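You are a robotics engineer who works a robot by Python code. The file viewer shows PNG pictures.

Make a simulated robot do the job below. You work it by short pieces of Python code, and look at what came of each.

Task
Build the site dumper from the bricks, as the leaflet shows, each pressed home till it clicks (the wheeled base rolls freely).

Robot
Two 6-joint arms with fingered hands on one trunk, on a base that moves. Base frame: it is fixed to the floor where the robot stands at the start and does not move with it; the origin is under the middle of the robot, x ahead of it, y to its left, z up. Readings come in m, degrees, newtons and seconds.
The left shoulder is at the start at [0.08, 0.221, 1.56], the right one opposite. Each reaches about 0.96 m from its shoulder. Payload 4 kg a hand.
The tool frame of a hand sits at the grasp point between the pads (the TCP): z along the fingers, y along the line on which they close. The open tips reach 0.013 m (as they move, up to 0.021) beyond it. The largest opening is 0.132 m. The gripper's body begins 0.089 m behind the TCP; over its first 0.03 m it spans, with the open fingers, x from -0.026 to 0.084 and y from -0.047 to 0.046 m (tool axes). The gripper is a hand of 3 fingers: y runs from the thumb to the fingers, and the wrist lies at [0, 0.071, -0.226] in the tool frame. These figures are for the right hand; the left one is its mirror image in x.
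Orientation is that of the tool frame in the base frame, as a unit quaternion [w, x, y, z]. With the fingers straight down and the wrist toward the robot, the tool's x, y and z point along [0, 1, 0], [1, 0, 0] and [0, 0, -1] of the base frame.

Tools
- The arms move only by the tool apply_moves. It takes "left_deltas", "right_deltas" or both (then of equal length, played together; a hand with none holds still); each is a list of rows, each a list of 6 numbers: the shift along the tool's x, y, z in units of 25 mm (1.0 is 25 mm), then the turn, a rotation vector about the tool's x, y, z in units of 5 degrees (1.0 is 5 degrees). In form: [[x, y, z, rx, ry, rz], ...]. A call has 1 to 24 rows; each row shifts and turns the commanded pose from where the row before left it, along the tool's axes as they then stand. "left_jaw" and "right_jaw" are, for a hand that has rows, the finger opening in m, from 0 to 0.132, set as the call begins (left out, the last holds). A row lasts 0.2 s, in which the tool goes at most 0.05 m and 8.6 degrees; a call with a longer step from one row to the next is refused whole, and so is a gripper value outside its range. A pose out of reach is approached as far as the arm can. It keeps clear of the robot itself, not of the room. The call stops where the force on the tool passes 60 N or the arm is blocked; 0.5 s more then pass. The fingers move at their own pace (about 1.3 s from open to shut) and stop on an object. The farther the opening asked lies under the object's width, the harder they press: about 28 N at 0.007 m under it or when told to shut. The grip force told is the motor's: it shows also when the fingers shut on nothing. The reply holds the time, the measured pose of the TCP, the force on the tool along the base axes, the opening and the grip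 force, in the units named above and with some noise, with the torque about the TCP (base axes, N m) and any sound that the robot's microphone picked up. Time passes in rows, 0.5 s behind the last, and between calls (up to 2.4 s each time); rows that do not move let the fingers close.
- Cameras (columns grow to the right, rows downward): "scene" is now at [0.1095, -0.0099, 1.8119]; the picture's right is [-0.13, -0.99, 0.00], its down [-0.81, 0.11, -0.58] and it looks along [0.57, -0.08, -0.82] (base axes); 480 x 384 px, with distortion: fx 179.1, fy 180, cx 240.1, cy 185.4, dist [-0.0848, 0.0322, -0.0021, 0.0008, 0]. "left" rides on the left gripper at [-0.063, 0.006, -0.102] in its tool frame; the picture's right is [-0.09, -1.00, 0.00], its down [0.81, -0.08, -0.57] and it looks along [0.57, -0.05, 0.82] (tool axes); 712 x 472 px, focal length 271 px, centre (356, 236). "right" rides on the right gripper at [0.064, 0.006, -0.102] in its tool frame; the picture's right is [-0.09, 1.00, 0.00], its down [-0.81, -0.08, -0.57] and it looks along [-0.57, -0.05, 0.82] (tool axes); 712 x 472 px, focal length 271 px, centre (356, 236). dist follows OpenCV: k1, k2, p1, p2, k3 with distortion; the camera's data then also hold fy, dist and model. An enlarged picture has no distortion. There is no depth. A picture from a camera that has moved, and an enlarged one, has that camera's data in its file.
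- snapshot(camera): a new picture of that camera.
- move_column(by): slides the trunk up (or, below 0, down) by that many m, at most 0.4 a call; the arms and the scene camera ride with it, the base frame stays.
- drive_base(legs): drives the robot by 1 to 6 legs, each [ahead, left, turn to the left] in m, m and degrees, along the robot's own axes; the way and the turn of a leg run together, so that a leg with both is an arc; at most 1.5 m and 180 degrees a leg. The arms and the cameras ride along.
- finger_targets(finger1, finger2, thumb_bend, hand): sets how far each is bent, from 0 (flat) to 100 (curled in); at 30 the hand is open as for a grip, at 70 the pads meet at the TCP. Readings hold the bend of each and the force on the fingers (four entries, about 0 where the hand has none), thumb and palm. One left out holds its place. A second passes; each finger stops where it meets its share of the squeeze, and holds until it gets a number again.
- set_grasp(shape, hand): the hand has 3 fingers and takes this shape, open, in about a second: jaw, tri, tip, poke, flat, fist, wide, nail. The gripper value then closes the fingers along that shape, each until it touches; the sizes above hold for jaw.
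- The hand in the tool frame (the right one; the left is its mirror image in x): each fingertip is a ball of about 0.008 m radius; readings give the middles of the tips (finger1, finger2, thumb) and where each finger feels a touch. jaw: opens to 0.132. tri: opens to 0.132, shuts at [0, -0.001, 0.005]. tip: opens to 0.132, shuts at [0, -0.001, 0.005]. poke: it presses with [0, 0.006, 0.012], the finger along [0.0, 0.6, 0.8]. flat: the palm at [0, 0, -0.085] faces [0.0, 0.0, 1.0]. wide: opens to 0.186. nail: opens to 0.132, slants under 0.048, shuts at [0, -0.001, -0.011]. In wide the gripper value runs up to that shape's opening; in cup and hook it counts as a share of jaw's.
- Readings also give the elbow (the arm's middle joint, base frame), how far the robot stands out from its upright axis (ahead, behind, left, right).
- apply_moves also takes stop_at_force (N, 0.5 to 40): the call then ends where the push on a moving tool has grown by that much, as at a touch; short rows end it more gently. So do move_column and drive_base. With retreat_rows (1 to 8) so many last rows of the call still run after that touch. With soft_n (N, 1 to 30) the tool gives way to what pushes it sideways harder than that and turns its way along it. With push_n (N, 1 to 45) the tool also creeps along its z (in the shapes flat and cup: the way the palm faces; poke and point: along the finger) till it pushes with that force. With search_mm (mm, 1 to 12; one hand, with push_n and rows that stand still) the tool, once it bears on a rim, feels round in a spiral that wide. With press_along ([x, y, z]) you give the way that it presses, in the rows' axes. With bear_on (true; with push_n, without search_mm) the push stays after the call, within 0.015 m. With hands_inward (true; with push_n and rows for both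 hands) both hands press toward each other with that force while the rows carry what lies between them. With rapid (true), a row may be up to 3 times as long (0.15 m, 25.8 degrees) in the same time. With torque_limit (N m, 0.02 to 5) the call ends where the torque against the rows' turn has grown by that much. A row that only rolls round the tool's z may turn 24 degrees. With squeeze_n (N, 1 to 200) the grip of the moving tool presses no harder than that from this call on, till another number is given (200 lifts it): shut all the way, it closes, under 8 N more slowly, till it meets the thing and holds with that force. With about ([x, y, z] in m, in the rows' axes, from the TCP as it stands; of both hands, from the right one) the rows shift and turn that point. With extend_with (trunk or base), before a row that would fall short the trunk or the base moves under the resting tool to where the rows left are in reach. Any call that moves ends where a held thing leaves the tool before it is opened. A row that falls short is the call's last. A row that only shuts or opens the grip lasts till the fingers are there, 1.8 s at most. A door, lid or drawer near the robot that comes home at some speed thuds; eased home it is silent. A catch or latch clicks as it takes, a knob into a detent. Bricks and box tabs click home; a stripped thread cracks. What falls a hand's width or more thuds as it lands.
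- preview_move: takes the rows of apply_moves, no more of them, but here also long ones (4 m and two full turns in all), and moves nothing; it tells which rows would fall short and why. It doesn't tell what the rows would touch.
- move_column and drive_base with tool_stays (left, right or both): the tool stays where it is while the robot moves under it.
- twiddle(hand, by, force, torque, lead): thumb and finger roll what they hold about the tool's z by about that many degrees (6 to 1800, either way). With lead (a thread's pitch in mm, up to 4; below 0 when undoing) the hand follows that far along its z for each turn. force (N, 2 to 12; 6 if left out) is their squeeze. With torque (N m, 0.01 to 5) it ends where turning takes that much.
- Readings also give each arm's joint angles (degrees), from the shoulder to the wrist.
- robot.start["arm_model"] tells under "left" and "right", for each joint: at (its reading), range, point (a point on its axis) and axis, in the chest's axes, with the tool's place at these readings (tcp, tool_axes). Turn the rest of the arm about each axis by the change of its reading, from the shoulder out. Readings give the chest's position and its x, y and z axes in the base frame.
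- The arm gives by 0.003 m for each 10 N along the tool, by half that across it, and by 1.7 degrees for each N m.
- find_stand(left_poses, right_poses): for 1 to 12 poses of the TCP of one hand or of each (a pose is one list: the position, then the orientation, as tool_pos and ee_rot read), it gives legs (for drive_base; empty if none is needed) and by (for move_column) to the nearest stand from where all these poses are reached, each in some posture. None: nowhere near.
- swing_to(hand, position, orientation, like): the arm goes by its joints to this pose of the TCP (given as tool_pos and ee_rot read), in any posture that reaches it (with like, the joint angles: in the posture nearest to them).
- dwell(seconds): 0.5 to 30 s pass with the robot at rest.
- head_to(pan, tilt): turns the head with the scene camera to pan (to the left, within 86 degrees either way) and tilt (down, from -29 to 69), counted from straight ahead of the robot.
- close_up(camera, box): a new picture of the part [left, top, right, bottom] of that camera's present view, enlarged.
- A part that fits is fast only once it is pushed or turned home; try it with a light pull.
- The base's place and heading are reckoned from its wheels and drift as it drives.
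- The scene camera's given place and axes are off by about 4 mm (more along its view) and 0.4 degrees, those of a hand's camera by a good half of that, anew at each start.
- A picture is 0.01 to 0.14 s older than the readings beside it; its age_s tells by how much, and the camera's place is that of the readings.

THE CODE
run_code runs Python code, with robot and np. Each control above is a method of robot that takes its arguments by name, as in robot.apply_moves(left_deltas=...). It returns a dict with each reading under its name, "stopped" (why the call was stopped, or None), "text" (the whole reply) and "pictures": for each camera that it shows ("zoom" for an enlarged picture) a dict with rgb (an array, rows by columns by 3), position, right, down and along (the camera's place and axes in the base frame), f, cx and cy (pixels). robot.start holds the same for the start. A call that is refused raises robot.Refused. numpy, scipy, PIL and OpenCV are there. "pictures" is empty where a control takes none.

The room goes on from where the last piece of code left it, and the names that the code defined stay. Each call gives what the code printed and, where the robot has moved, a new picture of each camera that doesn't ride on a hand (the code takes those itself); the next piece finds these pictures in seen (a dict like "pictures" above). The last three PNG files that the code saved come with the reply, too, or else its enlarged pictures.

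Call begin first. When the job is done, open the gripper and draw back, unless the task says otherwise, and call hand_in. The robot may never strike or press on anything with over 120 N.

Request:
begin()

```text
The code runs in /workdir/runs/start0.
clock: 0.0
left_tool_pos: [0.6284, 0.2632, 0.9762]
left_ee_rot: [-0.001, 0.707, 0.707, 0.0]
left_contact_force: [-1.1, 0.3, 0.3]
left_moment: [0.01, -0.01, 0.0]
left_grip_width: 0.1322
left_grasp_force: 0.2
left_shape: jaw
left_bend: [30.0, 30.0, 30.0]
left_finger forces: [0.1, 0.0, 0.0, 0.0, 0.0, 0.0]
left_fingertips: [[-0.0129, 0.0741, 0.0047], [0.0121, 0.074, 0.0045], [0.0002, -0.0751, 0.0042]]
left_joint angles: [3.9, 45.2, 0.0, 31.2, -2.8, -116.1, -4.2]
left_elbow: [0.3732, 0.24, 1.3226]
right_tool_pos: [0.6281, -0.2667, 0.977]
right_ee_rot: [-0.001, 0.707, 0.707, 0.0]
right_contact_force: [0.7, -0.1, 0.0]
right_moment: [0.0, 0.01, 0.0]
right_grip_width: 0.1318
right_grasp_force: 0.1
right_shape: jaw
right_bend: [30.0, 30.0, 30.0]
right_finger forces: [0.0, 0.0, 0.0, 0.0, 0.0, 0.0]
right_fingertips: [[0.0128, 0.074, 0.0053], [-0.0131, 0.0745, 0.0041], [0.0003, -0.0751, 0.0041]]
right_joint angles: [4.2, 45.3, 0.0, 31.0, -3.0, -116.1, -4.6]
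right_elbow: [0.374, -0.2426, 1.3212]
trunk travel left (down, up): [-0.813, 0.027]
robot x, y, heading: [-0.0003, -0.0022, 0.3]
stands out: [0.757, 0.29, 0.304, 0.308]
chest position: [0.0059, -0.0009, 1.5604]
chest axes: [[1.0, 0.0, -0.0038], [0.0, 1.0, 0.0], [0.0038, 0.0, 1.0]]
head pan, tilt: [-7.7, 54.5]
at 0 s; pictures: scene
```

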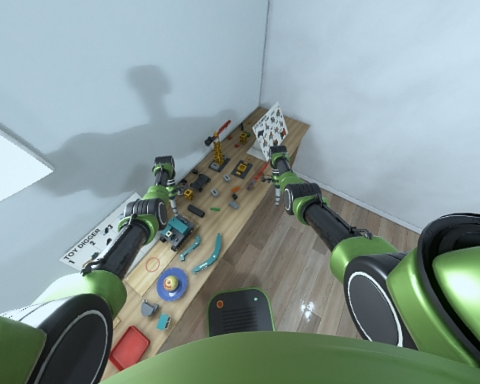

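```python
from PIL import Image
import numpy as np
print(robot.start.keys())
print({k:v for k,v in robot.start['pictures']['scene'].items() if k!='rgb'})
a=robot.close_up(camera='scene',box=[170,90,310,220])
Image.fromarray(a['pictures']['zoom']['rgb']).save('a.png')
print(a['text'])
a=robot.close_up(camera='scene',box=[240,95,300,170])
Image.fromarray(a['pictures']['zoom']['rgb']).save('b.png')
a=robot.close_up(camera='scene',box=[50,180,250,384])
Image.fromarray(a['pictures']['zoom']['rgb']).save('c.png')
print(robot.start['arm_model'])
```

```text
dict_keys(['stopped', 'text', 'clock', 'left_tool_pos', 'left_ee_rot', 'left_contact_force', 'left_moment', 'left_grip_width', 'left_grasp_force', 'left_shape', 'left_bend', 'left_finger forces', 'left_fingertips', 'left_joint angles', 'left_elbow', 'right_tool_pos', 'right_ee_rot', 'right_contact_force', 'right_moment', 'right_grip_width', 'right_grasp_force', 'right_shape', 'right_bend', 'right_finger forces', 'right_fingertips', 'right_joint angles', 'right_elbow', 'trunk travel left (down, up)', 'robot x, y, heading', 'stands out', 'chest position', 'chest axes', 'head pan, tilt', 'pictures', 'arm_model'])
{'position': array([ 0.1095, -0.0099,  1.8119]), 'right': array([-1.347e-01, -9.909e-01,  5.000e-04]), 'down': array([-0.8093,  0.1097, -0.577 ]), 'along': array([ 0.5717, -0.0781, -0.8167]), 'f': 179.1, 'cx': 240.1, 'cy': 185.4, 'fy': 180.0, 'dist': array([-0.0848,  0.0322, -0.0021,  0.0008,  0.    ]), 'model': 'radial', 'age_s': 0.035}
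2.89 times; it has an f, cx and cy of its own
{'left': {'at': [3.88, 45.21, 0.0, 31.15, -2.81, -116.09, -4.16], 'range': [[-107.0, 107.0], [-66.0, 124.0], [0.0, 0.0], [2.0, 147.0], [-164.0, 164.0], [-115.0, 115.0], [-172.0, 172.0]], 'point': [[0.0736, 0.2209, 0.104], [0.074, 0.2209, 0.0004], [0.154, 0.2263, -0.0785], [0.3671, 0.2407, -0.2357], [0.4646, 0.2473, -0.298], [0.6903, 0.2625, -0.352], [0.6456, 0.2626, -0.4059]], 'axis': [[-0.0038, 0.0, 1.0], [0.0676, -0.9977, 0.0003], [0.0, 0.0, 0.0], [0.0676, -0.9977, 0.0003], [-0.9705, -0.0657, 0.2321], [0.0562, -0.9973, -0.0475], [0.6375, -0.0007, 0.7705]], 'slides': [False, False, False, False, False, False, False], 'tcp': [0.6211, 0.2628, -0.5781], 'tool_axes': [[-0.0003, 1.0, 0.0012], [1.0, 0.0003, 0.0069], [0.0069, 0.0012, -1.0]]}, 'right': {'at': [4.22, 45.3, 0.0, 31.04, -3.01, -116.09, -4.57], 'range': [[-107.0, 107.0], [-66.0, 124.0], [0.0, 0.0], [2.0, 147.0], [-164.0, 164.0], [-115.0, 115.0], [-172.0, 172.0]], 'point': [[0.0736, -0.2208, 0.104], [0.074, -0.2208, 0.0004], [0.1541, -0.2267, -0.0784], [0.3674, -0.2424, -0.2352], [0.4647, -0.2496, -0.2976], [0.6903, -0.2662, -0.3517], [0.6456, -0.2662, -0.4056]], 'axis': [[0.0038, 0.0, -1.0], [-0.0736, -0.9973, -0.0003], [0.0, 0.0, 0.0], [-0.0736, -0.9973, -0.0003], [0.97, -0.0715, -0.2325], [-0.0613, -0.9968, 0.0507], [-0.638, 0.0001, -0.77]], 'slides': [False, False, False, False, False, False, False], 'tcp': [0.621, -0.2662, -0.5777], 'tool_axes': [[0.0, 1.0, 0.0001], [1.0, 0.0, 0.0062], [0.0062, 0.0001, -1.0]]}}
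at 0 s; pictures: a.png, b.png, c.png
```

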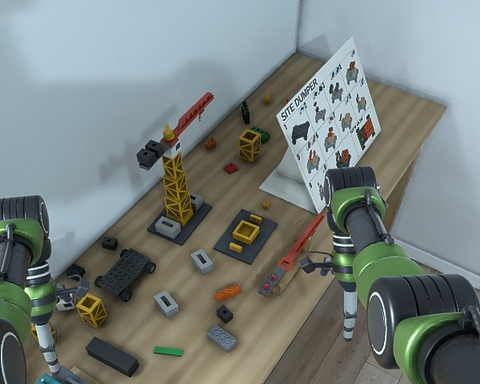

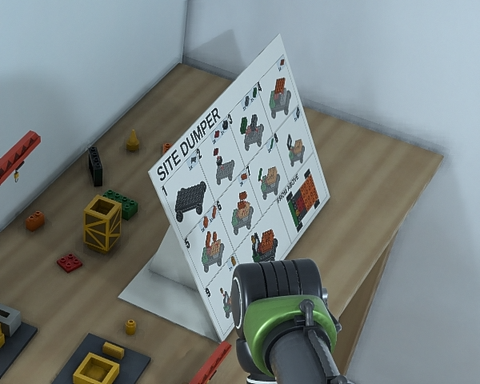

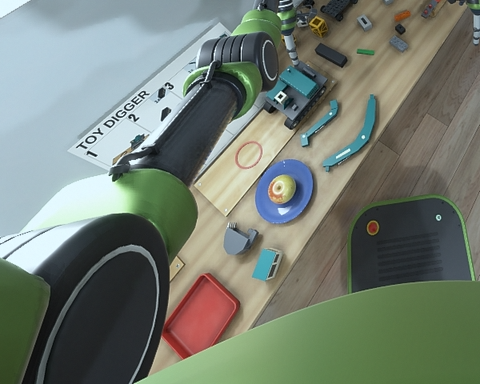

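```python
def save(p,name,scale=1):
    im=Image.fromarray(p['rgb'])
    if scale!=1: im=im.resize((int(im.width*scale),int(im.height*scale)),Image.LANCZOS)
    im.save(name)
L=robot.snapshot(camera='left'); R=robot.snapshot(camera='right')
print(L['text']); print(L['pictures'].keys())
save(L['pictures']['left'],'a.png',1.5); save(R['pictures']['right'],'b.png',1.5)
for k,r in (('left',L),('right',R)):
    print({kk:v for kk,v in r['pictures'][k].items() if kk!='rgb'})
S=robot.snapshot(camera='scene'); save(S['pictures']['scene'],'c.png',2.5)
```

```text
taken
dict_keys(['left'])
{'position': array([0.6356, 0.1996, 1.0788]), 'right': array([-9.956e-01, -9.410e-02,  8.000e-04]), 'down': array([-0.0764,  0.8135,  0.5766]), 'along': array([-0.0549,  0.574 , -0.817 ]), 'f': 271.3, 'cx': 356.0, 'cy': 236.0, 'age_s': 0.036}
{'position': array([ 0.6339, -0.2019,  1.0791]), 'right': array([ 0.9958, -0.0912, -0.0018]), 'down': array([-0.0735, -0.8145,  0.5754]), 'along': array([-0.054 , -0.5729, -0.8179]), 'f': 271.3, 'cx': 356.0, 'cy': 236.0, 'age_s': 0.034}
at 0 s; pictures: a.png, b.png, c.png
```

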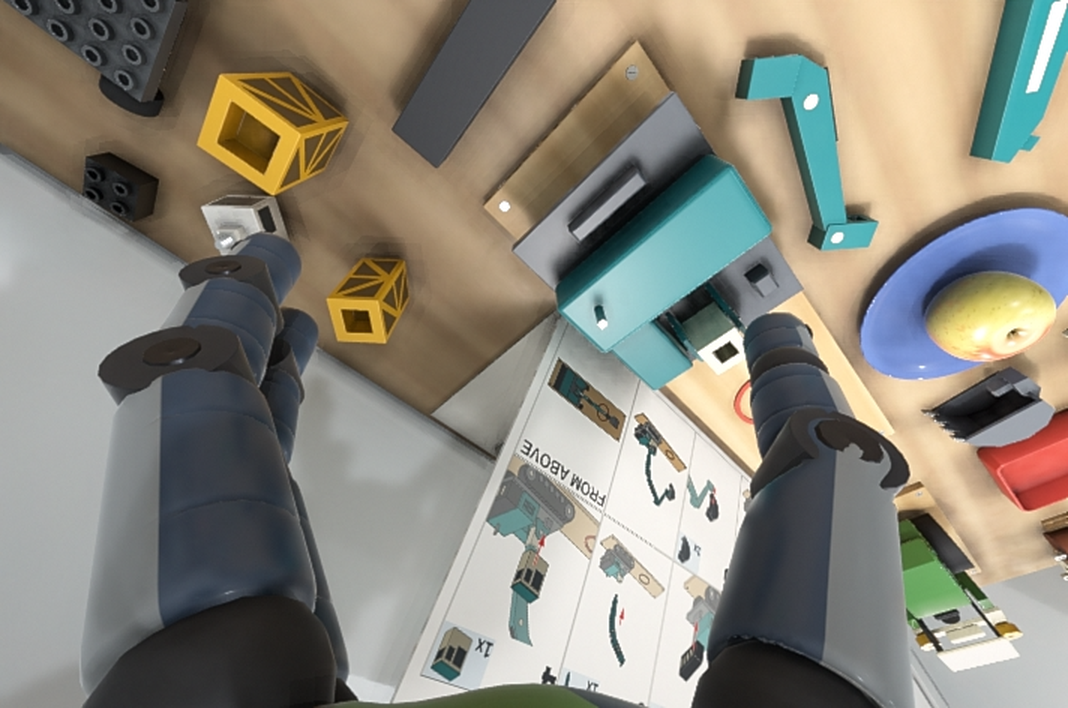

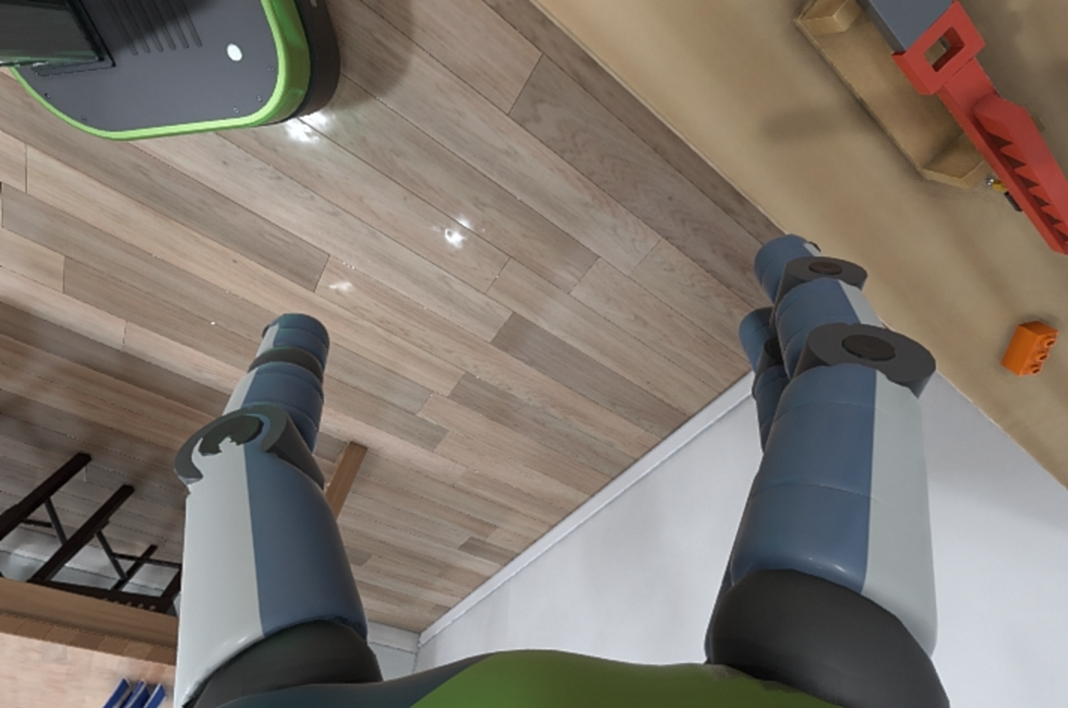

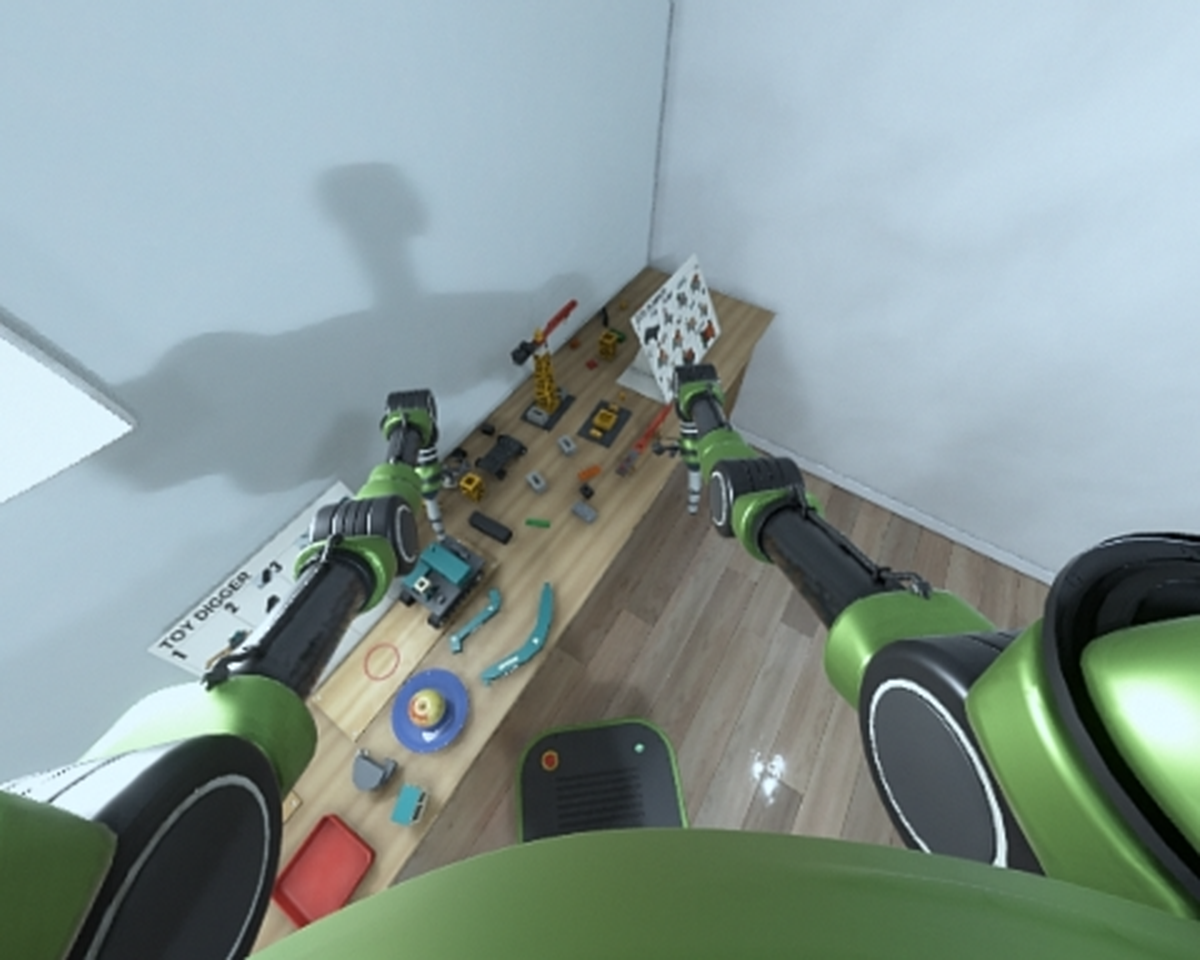

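```python
import cv2
from scipy.spatial.transform import Rotation as Rot
np.set_printoptions(precision=4,suppress=True,linewidth=160)
def ray(p,u,v):
    fy=p.get('fy',p['f'])
    if 'dist' in p and p['dist'] is not None and np.any(np.array(p['dist'])!=0):
        K=np.array([[p['f'],0,p['cx']],[0,fy,p['cy']],[0,0,1]])
        x,y=cv2.undistortPointsIter(np.array([[[u,v]]],float),K,np.array(p['dist']),None,None,(3,100,1e-9))[0,0]
    else:
        x=(u-p['cx'])/p['f']; y=(v-p['cy'])/fy
    d=x*np.array(p['right'])+y*np.array(p['down'])+np.array(p['along'])
    return np.array(p['position']),d/np.linalg.norm(d)
def onz(p,u,v,z):
    o,d=ray(p,u,v); return o+d*(z-o[2])/d[2]
def tri(obs):
    A=np.zeros((3,3));b=np.zeros(3);rs=[]
    for p,u,v in obs:
        o,d=ray(p,u,v); M=np.eye(3)-np.outer(d,d); A+=M;b+=M@o; rs.append((o,d,M))
    X=np.linalg.solve(A,b)
    return X,[float(np.linalg.norm(M@(X-o))) for o,d,M in rs]
def proj(p,X):
    X=np.atleast_2d(X)-np.array(p['position'])
    x=X@np.array(p['right']);y=X@np.array(p['down']);z=X@np.array(p['along'])
    x=x/z;y=y/z
    if 'dist' in p and p['dist'] is not None:
        k1,k2,p1,p2,k3=p['dist'];r2=x*x+y*y;c=1+k1*r2+k2*r2**2+k3*r2**3
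        x,y=x*c+2*p1*x*y+p2*(r2+2*x*x),y*c+p1*(r2+2*y*y)+2*p2*x*y
    return np.stack([x*p['f']+p['cx'],y*p.get('fy',p['f'])+p['cy']],-1)
s=S['pictures']['scene'];l=L['pictures']['left'];r=R['pictures']['right']
print('apple',tri([(s,426/2.5,707/2.5),(l,990/1.5,315/1.5)]))
print('boom end',tri([(s,456/2.5,647/2.5),(l,835/1.5,237/1.5)]))
print('black brick',tri([(s,488/2.5,429/2.5),(l,118/1.5,187/1.5)]))
for z in (0.75,0.8):
  for nm,(u,v) in dict(edge1=(600,575),edge2=(400,875),cornerR=(775,313),cornerB=(648,265),back=(450,455),base=(501,455),leafL=(617,381),leafF=(668,405),grey=(584,512),green=(538,523)).items():
    print(z,nm,onz(s,u/2.5,v/2.5,z))
print('floor',onz(s,735/2.5,432/2.5,0),onz(s,1050/2.5,585/2.5,0))
```

```text
apple (array([0.2608, 0.3281, 0.7988]), [0.0027712831124491796, 0.002771283112449161])
boom end (array([0.3858, 0.2856, 0.7593]), [0.001946025882496914, 0.0019460258824968244])
black brick (array([0.5608, 0.1357, 1.2224]), [0.05168784622693454, 0.051687846226934626])
0.75 edge1 [ 0.5184 -0.0653  0.75  ]
0.75 edge2 [-0.0087  0.376   0.75  ]
0.75 cornerR [ 1.4682 -0.882   0.75  ]
0.75 cornerB [ 1.8564 -0.4551  0.75  ]
0.75 back [0.9429 0.327  0.75  ]
0.75 base [0.9224 0.1752 0.75  ]
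0.75 leafL [ 1.1782 -0.2122  0.75  ]
0.75 leafF [ 1.05   -0.3574  0.75  ]
0.75 grey [ 0.7005 -0.0464  0.75  ]
0.75 green [0.6836 0.079  0.75  ]
0.8 edge1 [ 0.4991 -0.0627  0.8   ]
0.8 edge2 [-0.0031  0.3578  0.8   ]
0.8 cornerR [ 1.4042 -0.8409  0.8   ]
0.8 cornerB [ 1.7741 -0.4341  0.8   ]
0.8 back [0.9037 0.3112 0.8   ]
0.8 base [0.8841 0.1665 0.8   ]
0.8 leafL [ 1.1279 -0.2026  0.8   ]
0.8 leafF [ 1.0057 -0.3411  0.8   ]
0.8 grey [ 0.6727 -0.0447  0.8   ]
0.8 green [0.6566 0.0748 0.8   ]
floor [ 1.4819 -0.9114  0.    ] [ 0.4696 -2.0359  0.    ]
at 0 s; pictures: none, as the robot has not moved
```

```python
import time
AM=robot.start['arm_model']
def q2R(q): return Rot.from_quat([q[1],q[2],q[3],q[0]]).as_matrix()
def R2q(R):
    q=Rot.from_matrix(R).as_quat(); return [float(q[3]),float(q[0]),float(q[1]),float(q[2])]
def fk_chest(h,q,allpts=False):
    m=AM[h]; Rm=np.eye(3); t=np.zeros(3); pts=[]
    for i in range(7):
        ax=np.array(m['axis'][i]); p=np.array(m['point'][i])
        pts.append(Rm@p+t)
        if np.linalg.norm(ax)<0.5: continue
        Ri=Rot.from_rotvec(ax/np.linalg.norm(ax)*np.radians(q[i]-m['at'][i])).as_matrix()
        t=t+Rm@(p-Ri@p); Rm=Rm@Ri
    P=Rm@np.array(m['tcp'])+t; RR=Rm@np.array(m['tool_axes']).T
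    return (P,RR,pts) if allpts else (P,RR)
st=robot.start
print(fk_chest('left',st['left_joint angles']))
r1=robot.head_to(pan=-50,tilt=45); print(r1['text']); 
save(robot.snapshot(camera='scene')['pictures']['scene'],'a.png',2)
r1=robot.head_to(pan=50,tilt=50)
save(robot.snapshot(camera='scene')['pictures']['scene'],'b.png',2)
r1=robot.head_to(pan=-8,tilt=50)
```

```text
(array([ 0.6212,  0.2629, -0.578 ]), array([[-0.0002,  1.    ,  0.0074],
       [ 1.    ,  0.0002,  0.0006],
       [ 0.0006,  0.0074, -1.    ]]))
clock: 1.5
left_tool_pos: [0.6284, 0.263, 0.9762]
left_ee_rot: [-0.001, 0.707, 0.707, 0.0]
left_contact_force: [-0.5, -0.6, 0.3]
left_moment: [0.01, 0.02, 0.0]
left_grip_width: 0.1322
left_grasp_force: 0.0
left_shape: jaw
left_bend: [30.0, 30.0, 30.0]
left_finger forces: [0.1, 0.0, 0.0, 0.0, 0.1, 0.1]
left_fingertips: [[-0.0129, 0.0741, 0.0047], [0.0121, 0.074, 0.0045], [0.0002, -0.0751, 0.0042]]
left_joint angles: [3.9, 45.4, 0.0, 30.8, -2.8, -116.0, -4.1]
left_elbow: [0.372, 0.2394, 1.3225]
right_tool_pos: [0.6281, -0.2667, 0.9767]
right_ee_rot: [-0.001, 0.707, 0.707, -0.001]
right_contact_force: [-0.3, -0.3, 0.4]
right_moment: [0.0, 0.0, 0.01]
right_grip_width: 0.1318
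right_grasp_force: 0.0
right_shape: jaw
right_bend: [30.0, 30.0, 30.0]
right_finger forces: [0.1, 0.0, 0.1, 0.0, 0.0, 0.0]
right_fingertips: [[0.0128, 0.074, 0.0053], [-0.0131, 0.0745, 0.0041], [0.0003, -0.0751, 0.0041]]
right_joint angles: [4.2, 45.5, 0.0, 30.5, -3.0, -115.9, -4.5]
right_elbow: [0.3727, -0.2416, 1.3262]
trunk travel left (down, up): [-0.813, 0.027]
robot x, y, heading: [-0.0003, -0.0022, 0.3]
stands out: [0.757, 0.29, 0.304, 0.308]
chest position: [0.0059, -0.0009, 1.5604]
chest axes: [[1.0, 0.0, -0.0038], [0.0, 1.0, 0.0], [0.0038, 0.0, 1.0]]
head pan, tilt: [-49.9, 45.1]
at 5 s; pictures: scene, a.png, b.png
```

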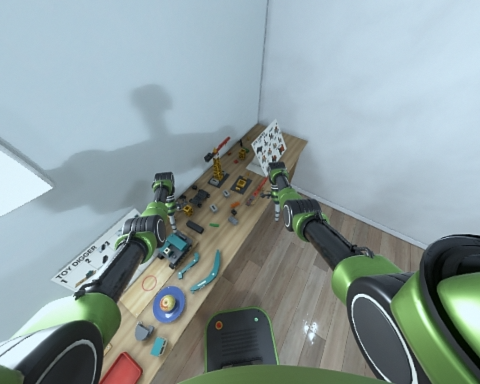

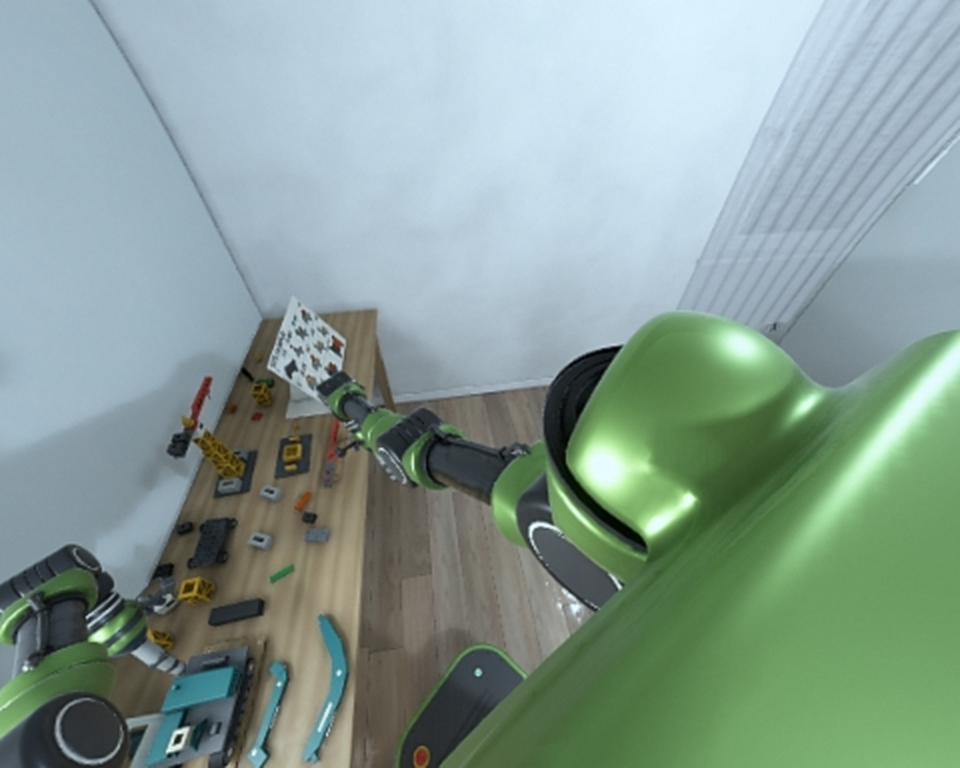

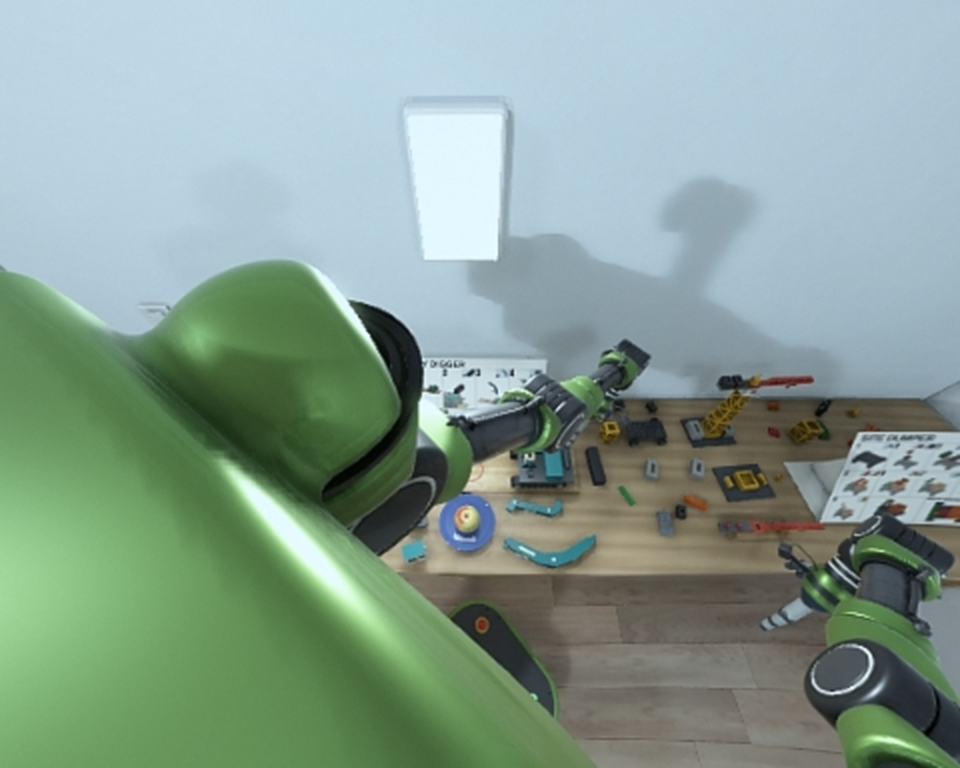

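```python
from scipy.optimize import least_squares
IDX=[0,1,3,4,5,6]
_AX={h:[np.array(a)/(np.linalg.norm(a)+1e-12) for a in AM[h]['axis']] for h in AM}
_PT={h:[np.array(a) for a in AM[h]['point']] for h in AM}
def _rod(a,t):
    K=np.array([[0,-a[2],a[1]],[a[2],0,-a[0]],[-a[1],a[0],0]]); return np.eye(3)+np.sin(t)*K+(1-np.cos(t))*K@K
def fkj(h,q):
    m=AM[h]; Rm=np.eye(3); t=np.zeros(3); pts=[];axs=[]
    for i in IDX:
        p=_PT[h][i]; pts.append(Rm@p+t); axs.append(Rm@_AX[h][i])
        Ri=_rod(_AX[h][i],np.radians(q[i]-m['at'][i])); t=t+Rm@(p-Ri@p); Rm=Rm@Ri
    P=Rm@np.array(m['tcp'])+t; RR=Rm@np.array(m['tool_axes']).T
    J=np.array([np.r_[np.cross(a,P-p),a] for a,p in zip(axs,pts)]).T
    return P,RR,J,pts
def ik_chest(h,P,Rt,q0,it=60,lim=True):
    q=np.array(q0,float); rg=np.array(AM[h]['range'])
    for k in range(it):
        p,Rr,J,_=fkj(h,q)
        e=np.r_[P-p,0.3*Rot.from_matrix(Rt@Rr.T).as_rotvec()]
        if np.linalg.norm(e)<2e-4: return q,0.0
        J=J.copy();J[3:]*=0.3
        dq=np.linalg.solve(J.T@J+1e-4*np.eye(6),J.T@e); n=np.abs(dq).max()
        if n>0.3:dq*=0.3/n
        q[IDX]+=np.degrees(dq)
        if lim: q=np.clip(q,rg[:,0],rg[:,1])
    return q,float(np.linalg.norm(e))
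def Rdown(yaw=0,pitch=0,roll=0):
    # tool y (thumb->fingers) points at yaw; pitch>0: fingers tilt toward +y
    R0=np.array([[0,1,0],[1,0,0],[0,0,-1.]]).T
    return Rot.from_euler('z',yaw,degrees=True).as_matrix()@R0@Rot.from_euler('xy',[-pitch,roll],degrees=True).as_matrix()
q0=np.array(st['right_joint angles'])
for dz in (-0.4,-0.5,-0.6,-0.7,-0.8,-0.9):
    print('dz',dz)
    for x in (0.3,0.4,0.5,0.6,0.7,0.8):
        row=[]
        for yaw in (-180,-135,-90,-45,0,45,90,135):
            q=q0.copy();ok=True
            for a in np.linspace(0,yaw,5):
                q,e=ik_chest('right',np.array([x,-0.15,dz]),Rdown(a),q,lim=False)
            rg=np.array(AM['right']['range'])
            ok=e<1e-3 and np.all(q>=rg[:,0]-.01) and np.all(q<=rg[:,1]+.01)
            row.append(('%5d'%q[5])+('*' if ok else ' ') if e<1e-3 else '   -- ')
        print('  x',x,' '.join(row))
```

```text
dz -0.4
  x 0.3   -90    -94   -120   -145   -167   -163   -140   -114 
  x 0.4   -93    -98*  -120   -145   -166   -158   -134   -109*
  x 0.5   -91    -97*  -117   -142   -161   -151   -128   -104*
  x 0.6   -85    -92*  -112*  -135   -150   -142   -120    -98*
  x 0.7     4    -28    -63    -95   -122   -104   -109*   -88*
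  x 0.8   -22    -68*    --     --     --     --     --    -53 
dz -0.5
  x 0.3   -70    -75*  -105*  -133   -151   -148   -127    -98*
  x 0.4   -73    -81*  -107*  -133   -151   -145   -122    -95*
  x 0.5   -74    -81*  -106*  -131   -146   -139   -117    -91*
  x 0.6   -70    -78*  -101*  -124   -136   -130   -109*   -85*
  x 0.7   -62    -27    -62     --     --     --    -73    -37 
  x 0.8   -25     --     --     --     --     --     --     -- 
dz -0.6
  x 0.3   -54    -59*   -92*  -119   -134   -132   -114*   -85*
  x 0.4   -56    -65*   -95*  -120   -135   -130   -110*   -81*
  x 0.5   -57    -67*   -93*  -117   -130   -125   -105*   -77*
  x 0.6   -54    -64*   -88*  -108*  -115   -112*   -96*   -72*
  x 0.7   -44    -28     --     --     --     --     --    -60*
  x 0.8    --     --     --     --     --     --     --     -- 
dz -0.7
  x 0.3   -39    -46*   -80*  -105*  -118   -116   -100*   -73*
  x 0.4   -40    -51*   -82*  -106*  -117   -114*   -96*   -68*
  x 0.5   -40    -52*   -80*  -101*  -109*  -106*   -90*   -64*
  x 0.6   -14    -47*   -56     --     --     --     --    -34 
  x 0.7    --     --     --     --     --     --     --     -- 
  x 0.8    --     --     --     --     --     --     --     -- 
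dz -0.8
  x 0.3   -26    -33*   -67*   -89*  -100*   -98*   -86*   -61*
  x 0.4   -24    -37*   -67*   -87*   -94*   -92*   -80*   -54*
  x 0.5   -20    -35*   -60*    --     --     --     --    -35 
  x 0.6    --     --     --     --     --     --     --     -- 
  x 0.7    --     --     --     --     --     --     --     -- 
  x 0.8    --     --     --     --     --     --     --     -- 
dz -0.9
  x 0.3   -35    -35    -42     --     --     --     --    -39 
  x 0.4    --     --     --     --     --     --     --     -- 
  x 0.5    --     --     --     --     --     --     --     -- 
  x 0.6    --     --     --     --     --     --     --     -- 
  x 0.7    --     --     --     --     --     --     --     -- 
  x 0.8    --     --     --     --     --     --     --     --
at 5 s; pictures: none, as the robot has not moved
```

```python
ST={'r':r1}
def upd(r):
    if 'left_tool_pos' in r: ST['r']=r
    return r
def pose(h,r=None):
    r=r or ST['r']; return np.array(r[h+'_tool_pos']),q2R(r[h+'_ee_rot'])
def rows_between(P0,R0,P1,R1,n=None,step=0.03,astep=6):
    rv=Rot.from_matrix(R0.T@R1).as_rotvec()
    if n is None: n=max(1,int(np.ceil(np.linalg.norm(P1-P0)/step)),int(np.ceil(np.degrees(np.linalg.norm(rv))/astep)))
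    rows=[];Rc=R0
    for i in range(n):
        rows.append([float(x) for x in np.r_[Rc.T@((P1-P0)/n)/0.025,np.degrees(rv/n)/5]])
        Rc=Rc@Rot.from_rotvec(rv/n).as_matrix()
    return rows
def brief(r,hs=('left','right')):
    s='t=%.1f stop=%s'%(r['clock'],r['stopped'])
    for h in hs:
        s+='\n %s P=%s F=%s M=%s w=%.4f g=%.1f q=%s'%(h,np.array(r[h+'_tool_pos']),r[h+'_contact_force'],r[h+'_moment'],r[h+'_grip_width'],r[h+'_grasp_force'],r[h+'_joint angles'])
    known=('clock','left_','right_','trunk travel','robot x','stands out','chest ','head pan')
    ex=[l for l in r['text'].split('\n') if not l.startswith(known)]
    if ex: s+='\n  >> '+' | '.join(ex)
    print(s)
Pl,Rl=pose('left');Pr,Rr=pose('right')
Rt=Rdown(0,40)
print(Rt)
rl=rows_between(Pl,Rl,np.array([0.55,0.24,1.15]),Rt,n=10); rr=rows_between(Pr,Rr,np.array([0.55,-0.24,1.15]),Rt,n=10)
print(robot.preview_move(left_deltas=rl,right_deltas=rr)['text'])
for h in ('left','right'):
    print(ik_chest(h,np.array([0.55,0.24 if h=='left' else -0.24,1.15-1.56]),Rt,st[h+'_joint angles'],lim=False))
```

```text
[[ 0.      0.766   0.6428]
 [ 1.      0.      0.    ]
 [ 0.      0.6428 -0.766 ]]
left hand would fall short: row 1, 2, 3, 4, 5, 6, 7, 8, 9, 10 (row 1: joint 5 at its end (1 is at the shoulder); short by 0.02 m and 4.0 degrees; no clear posture reaches the last pose from here; it does with the base -0.2 m ahead and 0.0 to the left; it does with the tool turned by [8.0, -11.0, 7.0] degrees about the base axes; with extend_with the robot looks for a place from which the rows are in reach)
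right hand would fall short: row 1, 2, 3, 4, 5, 6, 7, 8, 9, 10 (row 1: joint 5 at its end (1 is at the shoulder); short by 0.02 m and 4.0 degrees; no clear posture reaches the last pose from here; it does with the base -0.2 m ahead and 0.0 to the left; it does with the tool turned by [8.0, -11.0, 7.0] degrees about the base axes; with extend_with the robot looks for a place from which the rows are in reach)
left fingertips at the last pose, as now bent (base frame): [[0.607, 0.228, 1.196], [0.607, 0.252, 1.196], [0.492, 0.24, 1.101]]
right fingertips at the last pose, as now bent (base frame): [[0.607, -0.227, 1.196], [0.607, -0.251, 1.196], [0.493, -0.239, 1.101]]
(array([   2.8494,    7.627 ,    0.    ,  118.8861,   -0.0161, -126.7322,   -2.859 ]), 0.0)
(array([   2.8523,    7.6241,    0.    ,  118.9042,   -0.0174, -126.7407,   -2.863 ]), 0.0)
at 5 s; pictures: scene
```

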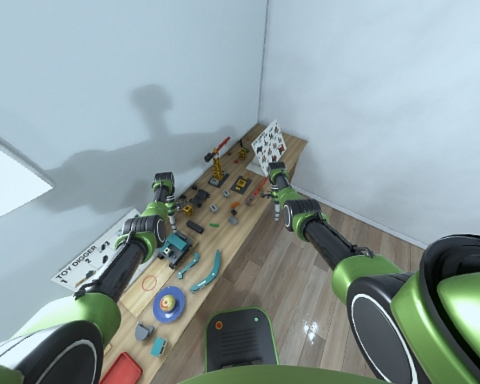

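```python
def chest(r=None):
    r=r or ST['r']; return np.array(r['chest position']),np.array(r['chest axes']).T
def ik(h,P,R,q0=None,lim=False,ch=None):
    c,C=ch or chest()
    if q0 is None:q0=ST['r'][h+'_joint angles']
    return ik_chest(h,C.T@(P-c),C.T@R,q0,lim=lim)
def margin(h,q):
    rg=np.array(AM[h]['range'])[IDX]; qq=np.array(q)[IDX]
    return float(np.min(np.minimum(qq-rg[:,0],rg[:,1]-qq)))
def interp(P0,R0,P1,R1,t):
    return P0+(P1-P0)*t,R0@Rot.from_rotvec(Rot.from_matrix(R0.T@R1).as_rotvec()*t).as_matrix()
def check(h,wps,n=8,verbose=True,start=None,q0=None,ch=None):
    P0,R0=start or pose(h); q=np.array(q0 if q0 is not None else ST['r'][h+'_joint angles']); worst=1e9;we=0
    for P1,R1 in wps:
        w=1e9;ee=0;jump=0
        for t in np.linspace(0,1,n+1)[1:]:
            P,R=interp(P0,R0,np.array(P1),R1,t); qo=q; q,e=ik(h,P,R,q,ch=ch); w=min(w,margin(h,q));ee=max(ee,e);jump=max(jump,np.abs(q-qo).max())
        if verbose: print(h,np.array(P1),'q',q.round(0),'margin %.1f err %.4f jump %.0f'%(w,ee,jump))
        worst=min(worst,w);we=max(we,ee);P0,R0=np.array(P1),R1
    return worst,we,q
print(chest(), ik('left',*pose('left')))
check('left',[([0.64,0.26,1.0],Rdown(0,30)),([0.62,0.25,1.16],Rdown(0,65))])
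```

```text
(array([ 0.0059, -0.0009,  1.5604]), array([[ 1.    ,  0.    ,  0.0038],
       [ 0.    ,  1.    ,  0.    ],
       [-0.0038,  0.    ,  1.    ]])) (array([   3.9461,   48.4537,    0.    ,   24.1329,   -2.8146, -112.5627,   -4.0487]), 0.0)
left [0.64 0.26 1.  ] q [   5.   20.    0.   77.   -1. -108.   -5.] margin -2.1 err 0.0000 jump 9
left [0.62 0.25 1.16] q [  5.   2.   0. 117.   2. -94.  -4.] margin 7.7 err 0.0000 jump 7
at 5 s; pictures: none, as the robot has not moved
```

```python
def path_rows(h,wps,step=0.03,astep=6,start=None):
    P0,R0=start or pose(h); rows=[]
    for P1,R1 in wps:
        P1=np.array(P1,float); rows+=rows_between(P0,R0,P1,R1,step=step,astep=astep); P0,R0=P1,R1
    return rows
rl=path_rows('left',[([0.635,0.26,1.0],Rdown(0,35)),([0.58,0.24,1.17],Rdown(0,70))])
rr=path_rows('right',[([0.635,-0.26,1.0],Rdown(0,35)),([0.58,-0.24,1.17],Rdown(0,70))])
print(len(rl),len(rr))
print(robot.preview_move(left_deltas=rl,right_deltas=rr)['text'])
r=upd(robot.apply_moves(left_deltas=rl,right_deltas=rr)); brief(r); print(r['pictures'].keys()); print(r['text'])
```

```text
12 12
left hand would fall short: row 1, 2, 3, 4, 5, 6, 7, 8, 9, 10, 11, 12 (row 1: joint 5 at its end (1 is at the shoulder); short by 0.005 m and 6.0 degrees; another posture of the arm reaches the last pose; with extend_with the robot looks for a place from which the rows are in reach)
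right hand would fall short: row 1, 2, 3, 4, 5, 6, 7, 8, 9, 10, 11, 12 (row 1: joint 5 at its end (1 is at the shoulder); short by 0.005 m and 6.0 degrees; another posture of the arm reaches the last pose; with extend_with the robot looks for a place from which the rows are in reach)
left fingertips at the last pose, as now bent (base frame): [[0.607, 0.228, 1.24], [0.607, 0.252, 1.24], [0.555, 0.24, 1.101]]
right fingertips at the last pose, as now bent (base frame): [[0.607, -0.228, 1.24], [0.607, -0.252, 1.24], [0.556, -0.24, 1.1]]
t=6.3 stop=None
 left P=[0.629  0.2631 0.9779] F=[0.3, 0.0, -1.0] M=[-0.01, 0.01, 0.01] w=0.1322 g=0.0 q=[4.0, 44.6, 0.0, 32.5, -2.7, -116.2, -4.3]
 right P=[ 0.6294 -0.2662  0.9776] F=[0.0, -0.2, 0.3] M=[-0.01, 0.0, -0.01] w=0.1318 g=0.0 q=[4.2, 45.0, 0.0, 31.7, -3.0, -116.1, -4.5]
  >> left hand out of reach, approached as far as the arm can: row 1 (row 1: joint 5 at its end (1 is at the shoulder); short by 0.004 m and 5.0 degrees) | right hand out of reach, approached as far as the arm can: row 1 (row 1: joint 5 at its end (1 is at the shoulder); short by 0.004 m and 6.0 degrees) | left joints allow a turn about the tool's z of: [170.0, -170.0] | right joints allow a turn about the tool's z of: [180.0, -170.0]
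dict_keys([])
clock: 6.3
left_tool_pos: [0.629, 0.2631, 0.9779]
left_ee_rot: [0.003, 0.707, 0.707, 0.004]
left_contact_force: [0.3, 0.0, -1.0]
left_moment: [-0.01, 0.01, 0.01]
left_grip_width: 0.1322
left_grasp_force: 0.0
left_shape: jaw
left_bend: [30.0, 30.0, 30.0]
left_finger forces: [0.1, 0.1, 0.1, 0.0, 0.1, 0.0]
left_fingertips: [[-0.0129, 0.0741, 0.0047], [0.0121, 0.074, 0.0045], [0.0002, -0.0751, 0.0042]]
left_joint angles: [4.0, 44.6, 0.0, 32.5, -2.7, -116.2, -4.3]
left_elbow: [0.3701, 0.2411, 1.3185]
left hand out of reach, approached as far as the arm can: row 1 (row 1: joint 5 at its end (1 is at the shoulder); short by 0.004 m and 5.0 degrees)
right_tool_pos: [0.6294, -0.2662, 0.9776]
right_ee_rot: [0.003, 0.708, 0.707, 0.002]
right_contact_force: [0.0, -0.2, 0.3]
right_moment: [-0.01, 0.0, -0.01]
right_grip_width: 0.1318
right_grasp_force: 0.0
right_shape: jaw
right_bend: [30.0, 30.0, 30.0]
right_finger forces: [0.0, 0.1, 0.1, 0.1, 0.0, 0.0]
right_fingertips: [[0.0128, 0.074, 0.0053], [-0.0131, 0.0745, 0.0041], [0.0003, -0.0751, 0.0041]]
right_joint angles: [4.2, 45.0, 0.0, 31.7, -3.0, -116.1, -4.5]
right_elbow: [0.3706, -0.2406, 1.3216]
right hand out of reach, approached as far as the arm can: row 1 (row 1: joint 5 at its end (1 is at the shoulder); short by 0.004 m and 6.0 degrees)
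left joints allow a turn about the tool's z of: [170.0, -170.0]
right joints allow a turn about the tool's z of: [180.0, -170.0]
trunk travel left (down, up): [-0.813, 0.027]
robot x, y, heading: [-0.0003, -0.0022, 0.3]
stands out: [0.756, 0.29, 0.305, 0.308]
chest position: [0.0058, -0.0009, 1.5604]
chest axes: [[1.0, 0.0, -0.0038], [0.0, 1.0, 0.0], [0.0038, 0.0, 1.0]]
head pan, tilt: [-8.0, 50.0]
at 6 s; pictures: scene
```

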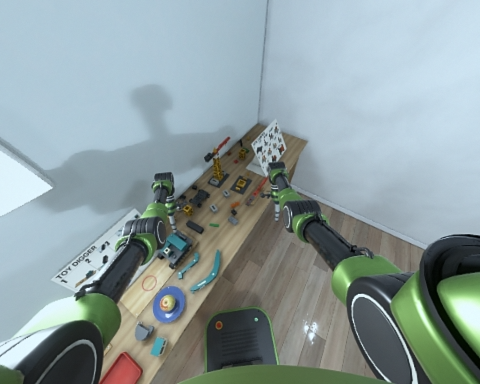

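```python
def fk(h,q,ch=None):
    c,C=ch or chest(); p,Rr,_,_=fkj(h,q); return c+C@p,C@Rr
wp={}
for h,s_ in (('left',1),('right',-1)):
    q=np.array(ST['r'][h+'_joint angles']); q[5]+=20
    P,Rr=fk(h,q); print(P,Rr)
    wp[h]=[(P,Rr),(np.array([0.68,0.25*s_,1.08]),Rdown(0,50)),(np.array([0.58,0.24*s_,1.17]),Rdown(0,70))]
    check(h,wp[h])
rl=path_rows('left',wp['left']);rr=path_rows('right',wp['right'])
print(len(rl),len(rr))
pv=robot.preview_move(left_deltas=rl,right_deltas=rr);print(pv['text'],pv.keys())
```

```text
[0.7075 0.2677 0.9709] [[ 0.0117  0.935   0.3545]
 [ 0.9997 -0.0185  0.0158]
 [ 0.0213  0.3542 -0.9349]]
left [0.7075 0.2677 0.9709] q [  4.  45.   0.  32.  -3. -96.  -4.] margin 2.8 err 0.0000 jump 4
left [0.68 0.25 1.08] q [  4.  15.   0.  93.   1. -98.  -3.] margin 12.3 err 0.0000 jump 15
left [0.58 0.24 1.17] q [  4.  -7.   0. 125.   2. -89.  -3.] margin 17.4 err 0.0000 jump 5
[ 0.7068 -0.2725  0.9706] [[-0.0128  0.937   0.3491]
 [ 0.9996  0.0206 -0.0186]
 [-0.0246  0.3488 -0.9369]]
right [ 0.7068 -0.2725  0.9706] q [  4.  45.   0.  32.  -3. -96.  -4.] margin 3.3 err 0.0000 jump 4
right [ 0.68 -0.25  1.08] q [  3.  15.   0.  93.   1. -98.  -3.] margin 12.2 err 0.0000 jump 15
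right [ 0.58 -0.24  1.17] q [  3.  -7.   0. 125.   2. -89.  -3.] margin 17.4 err 0.0000 jump 5
14 14
every row is in reach
left fingertips at the last pose, as now bent (base frame): [[0.607, 0.228, 1.238], [0.607, 0.252, 1.238], [0.556, 0.24, 1.098]]
right fingertips at the last pose, as now bent (base frame): [[0.608, -0.228, 1.239], [0.608, -0.252, 1.239], [0.556, -0.24, 1.099]] dict_keys(['stopped', 'text', 'every row is in reach', 'left fingertips at the last pose, as now bent (base frame)', 'right fingertips at the last pose, as now bent (base frame)', 'pictures'])
at 6 s; pictures: scene
```

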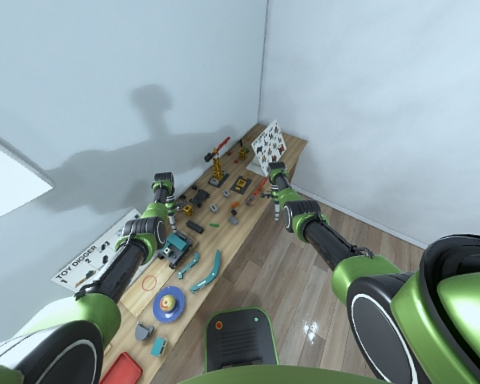

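```python
r=upd(robot.apply_moves(left_deltas=rl,right_deltas=rr)); brief(r)
U=np.array([0.761,-0.648,0]);N=np.array([0.648,0.761,0])
def to_un(P): return np.array([P[0]*U[0]+P[1]*U[1],P[0]*N[0]+P[1]*N[1]])
def from_un(u,n,z=0): return u*U+n*N+np.array([0,0,z])
def drive_to(x,y,hd,**k):
    cx,cy,ch=ST['r']['robot x, y, heading']; a=np.radians(ch); d=np.array([x-cx,y-cy])
    leg=[float(d[0]*np.cos(a)+d[1]*np.sin(a)),float(-d[0]*np.sin(a)+d[1]*np.cos(a)),0]
    legs=[]
    if np.hypot(leg[0],leg[1])>0.002: legs.append(leg)
    if abs(hd-ch)>0.5: legs.append([0,0,float(hd-ch)])
    r=upd(robot.drive_base(legs=legs,**k)); print('base',r['robot x, y, heading'],'un',to_un(r['robot x, y, heading']),r['stopped']); return r
p=from_un(0.3,-0.3)
r=drive_to(p[0],p[1],49.6); brief(r)
r=upd(robot.head_to(pan=0,tilt=50))
```

```text
t=10.4 stop=None
 left P=[0.5763 0.2402 1.1715] F=[-0.2, -0.1, 0.0] M=[0.01, -0.01, 0.01] w=0.1322 g=0.0 q=[3.6, -7.5, 0.0, 126.3, 1.9, -88.6, -3.2]
 right P=[ 0.5764 -0.2419  1.172 ] F=[0.2, 0.5, 0.2] M=[0.02, 0.01, -0.02] w=0.1318 g=0.0 q=[4.0, -7.1, 0.0, 126.3, 2.2, -89.4, -3.6]
  >> left joints allow a turn about the tool's z of: [160.0, -170.0] | right joints allow a turn about the tool's z of: [170.0, -160.0]
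base [0.0305, -0.4324, 48.0] un [ 0.3034 -0.3093] None
t=15.5 stop=None
 left P=[0.2405 0.1551 1.1718] F=[0.1, -0.4, 0.0] M=[0.0, 0.0, -0.04] w=0.1322 g=0.3 q=[3.6, -7.5, 0.0, 126.3, 1.9, -88.6, -3.2]
 right P=[ 0.5989 -0.1689  1.1715] F=[0.0, 0.4, 0.3] M=[-0.04, 0.02, 0.01] w=0.1318 g=0.1 q=[4.1, -7.1, 0.0, 126.3, 2.3, -89.4, -3.7]
at 17 s; pictures: scene
```

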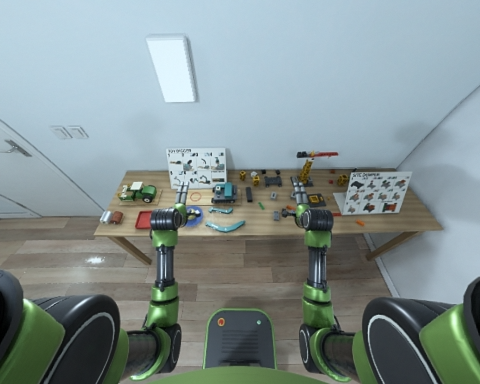

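```python
def snap(c): return robot.snapshot(camera=c)['pictures'][c]
def zoom(c,box): return robot.close_up(camera=c,box=[float(b) for b in box])['pictures']['zoom']
S1=snap('scene')
p=from_un(1.05,-0.28)
r=drive_to(p[0],p[1],49.6); brief(r)
S2=snap('scene'); save(S2,'a.png',2.5)
save(snap('left'),'b.png',1.2);save(snap('right'),'c.png',1.2)
```

```text
base [0.6256, -0.9065, 49.1] un [ 1.0635 -0.2845] None
t=21.4 stop=None
 left P=[ 0.8257 -0.3137  1.1707] F=[0.2, 0.4, 0.0] M=[-0.03, 0.0, -0.04] w=0.1322 g=0.0 q=[3.6, -7.5, 0.0, 126.4, 1.9, -88.6, -3.2]
 right P=[ 1.1888 -0.6307  1.1726] F=[0.0, -0.2, -0.7] M=[-0.01, 0.0, 0.02] w=0.1318 g=0.0 q=[4.1, -7.1, 0.0, 126.3, 2.3, -89.4, -3.7]
at 21 s; pictures: scene, a.png, b.png, c.png
```

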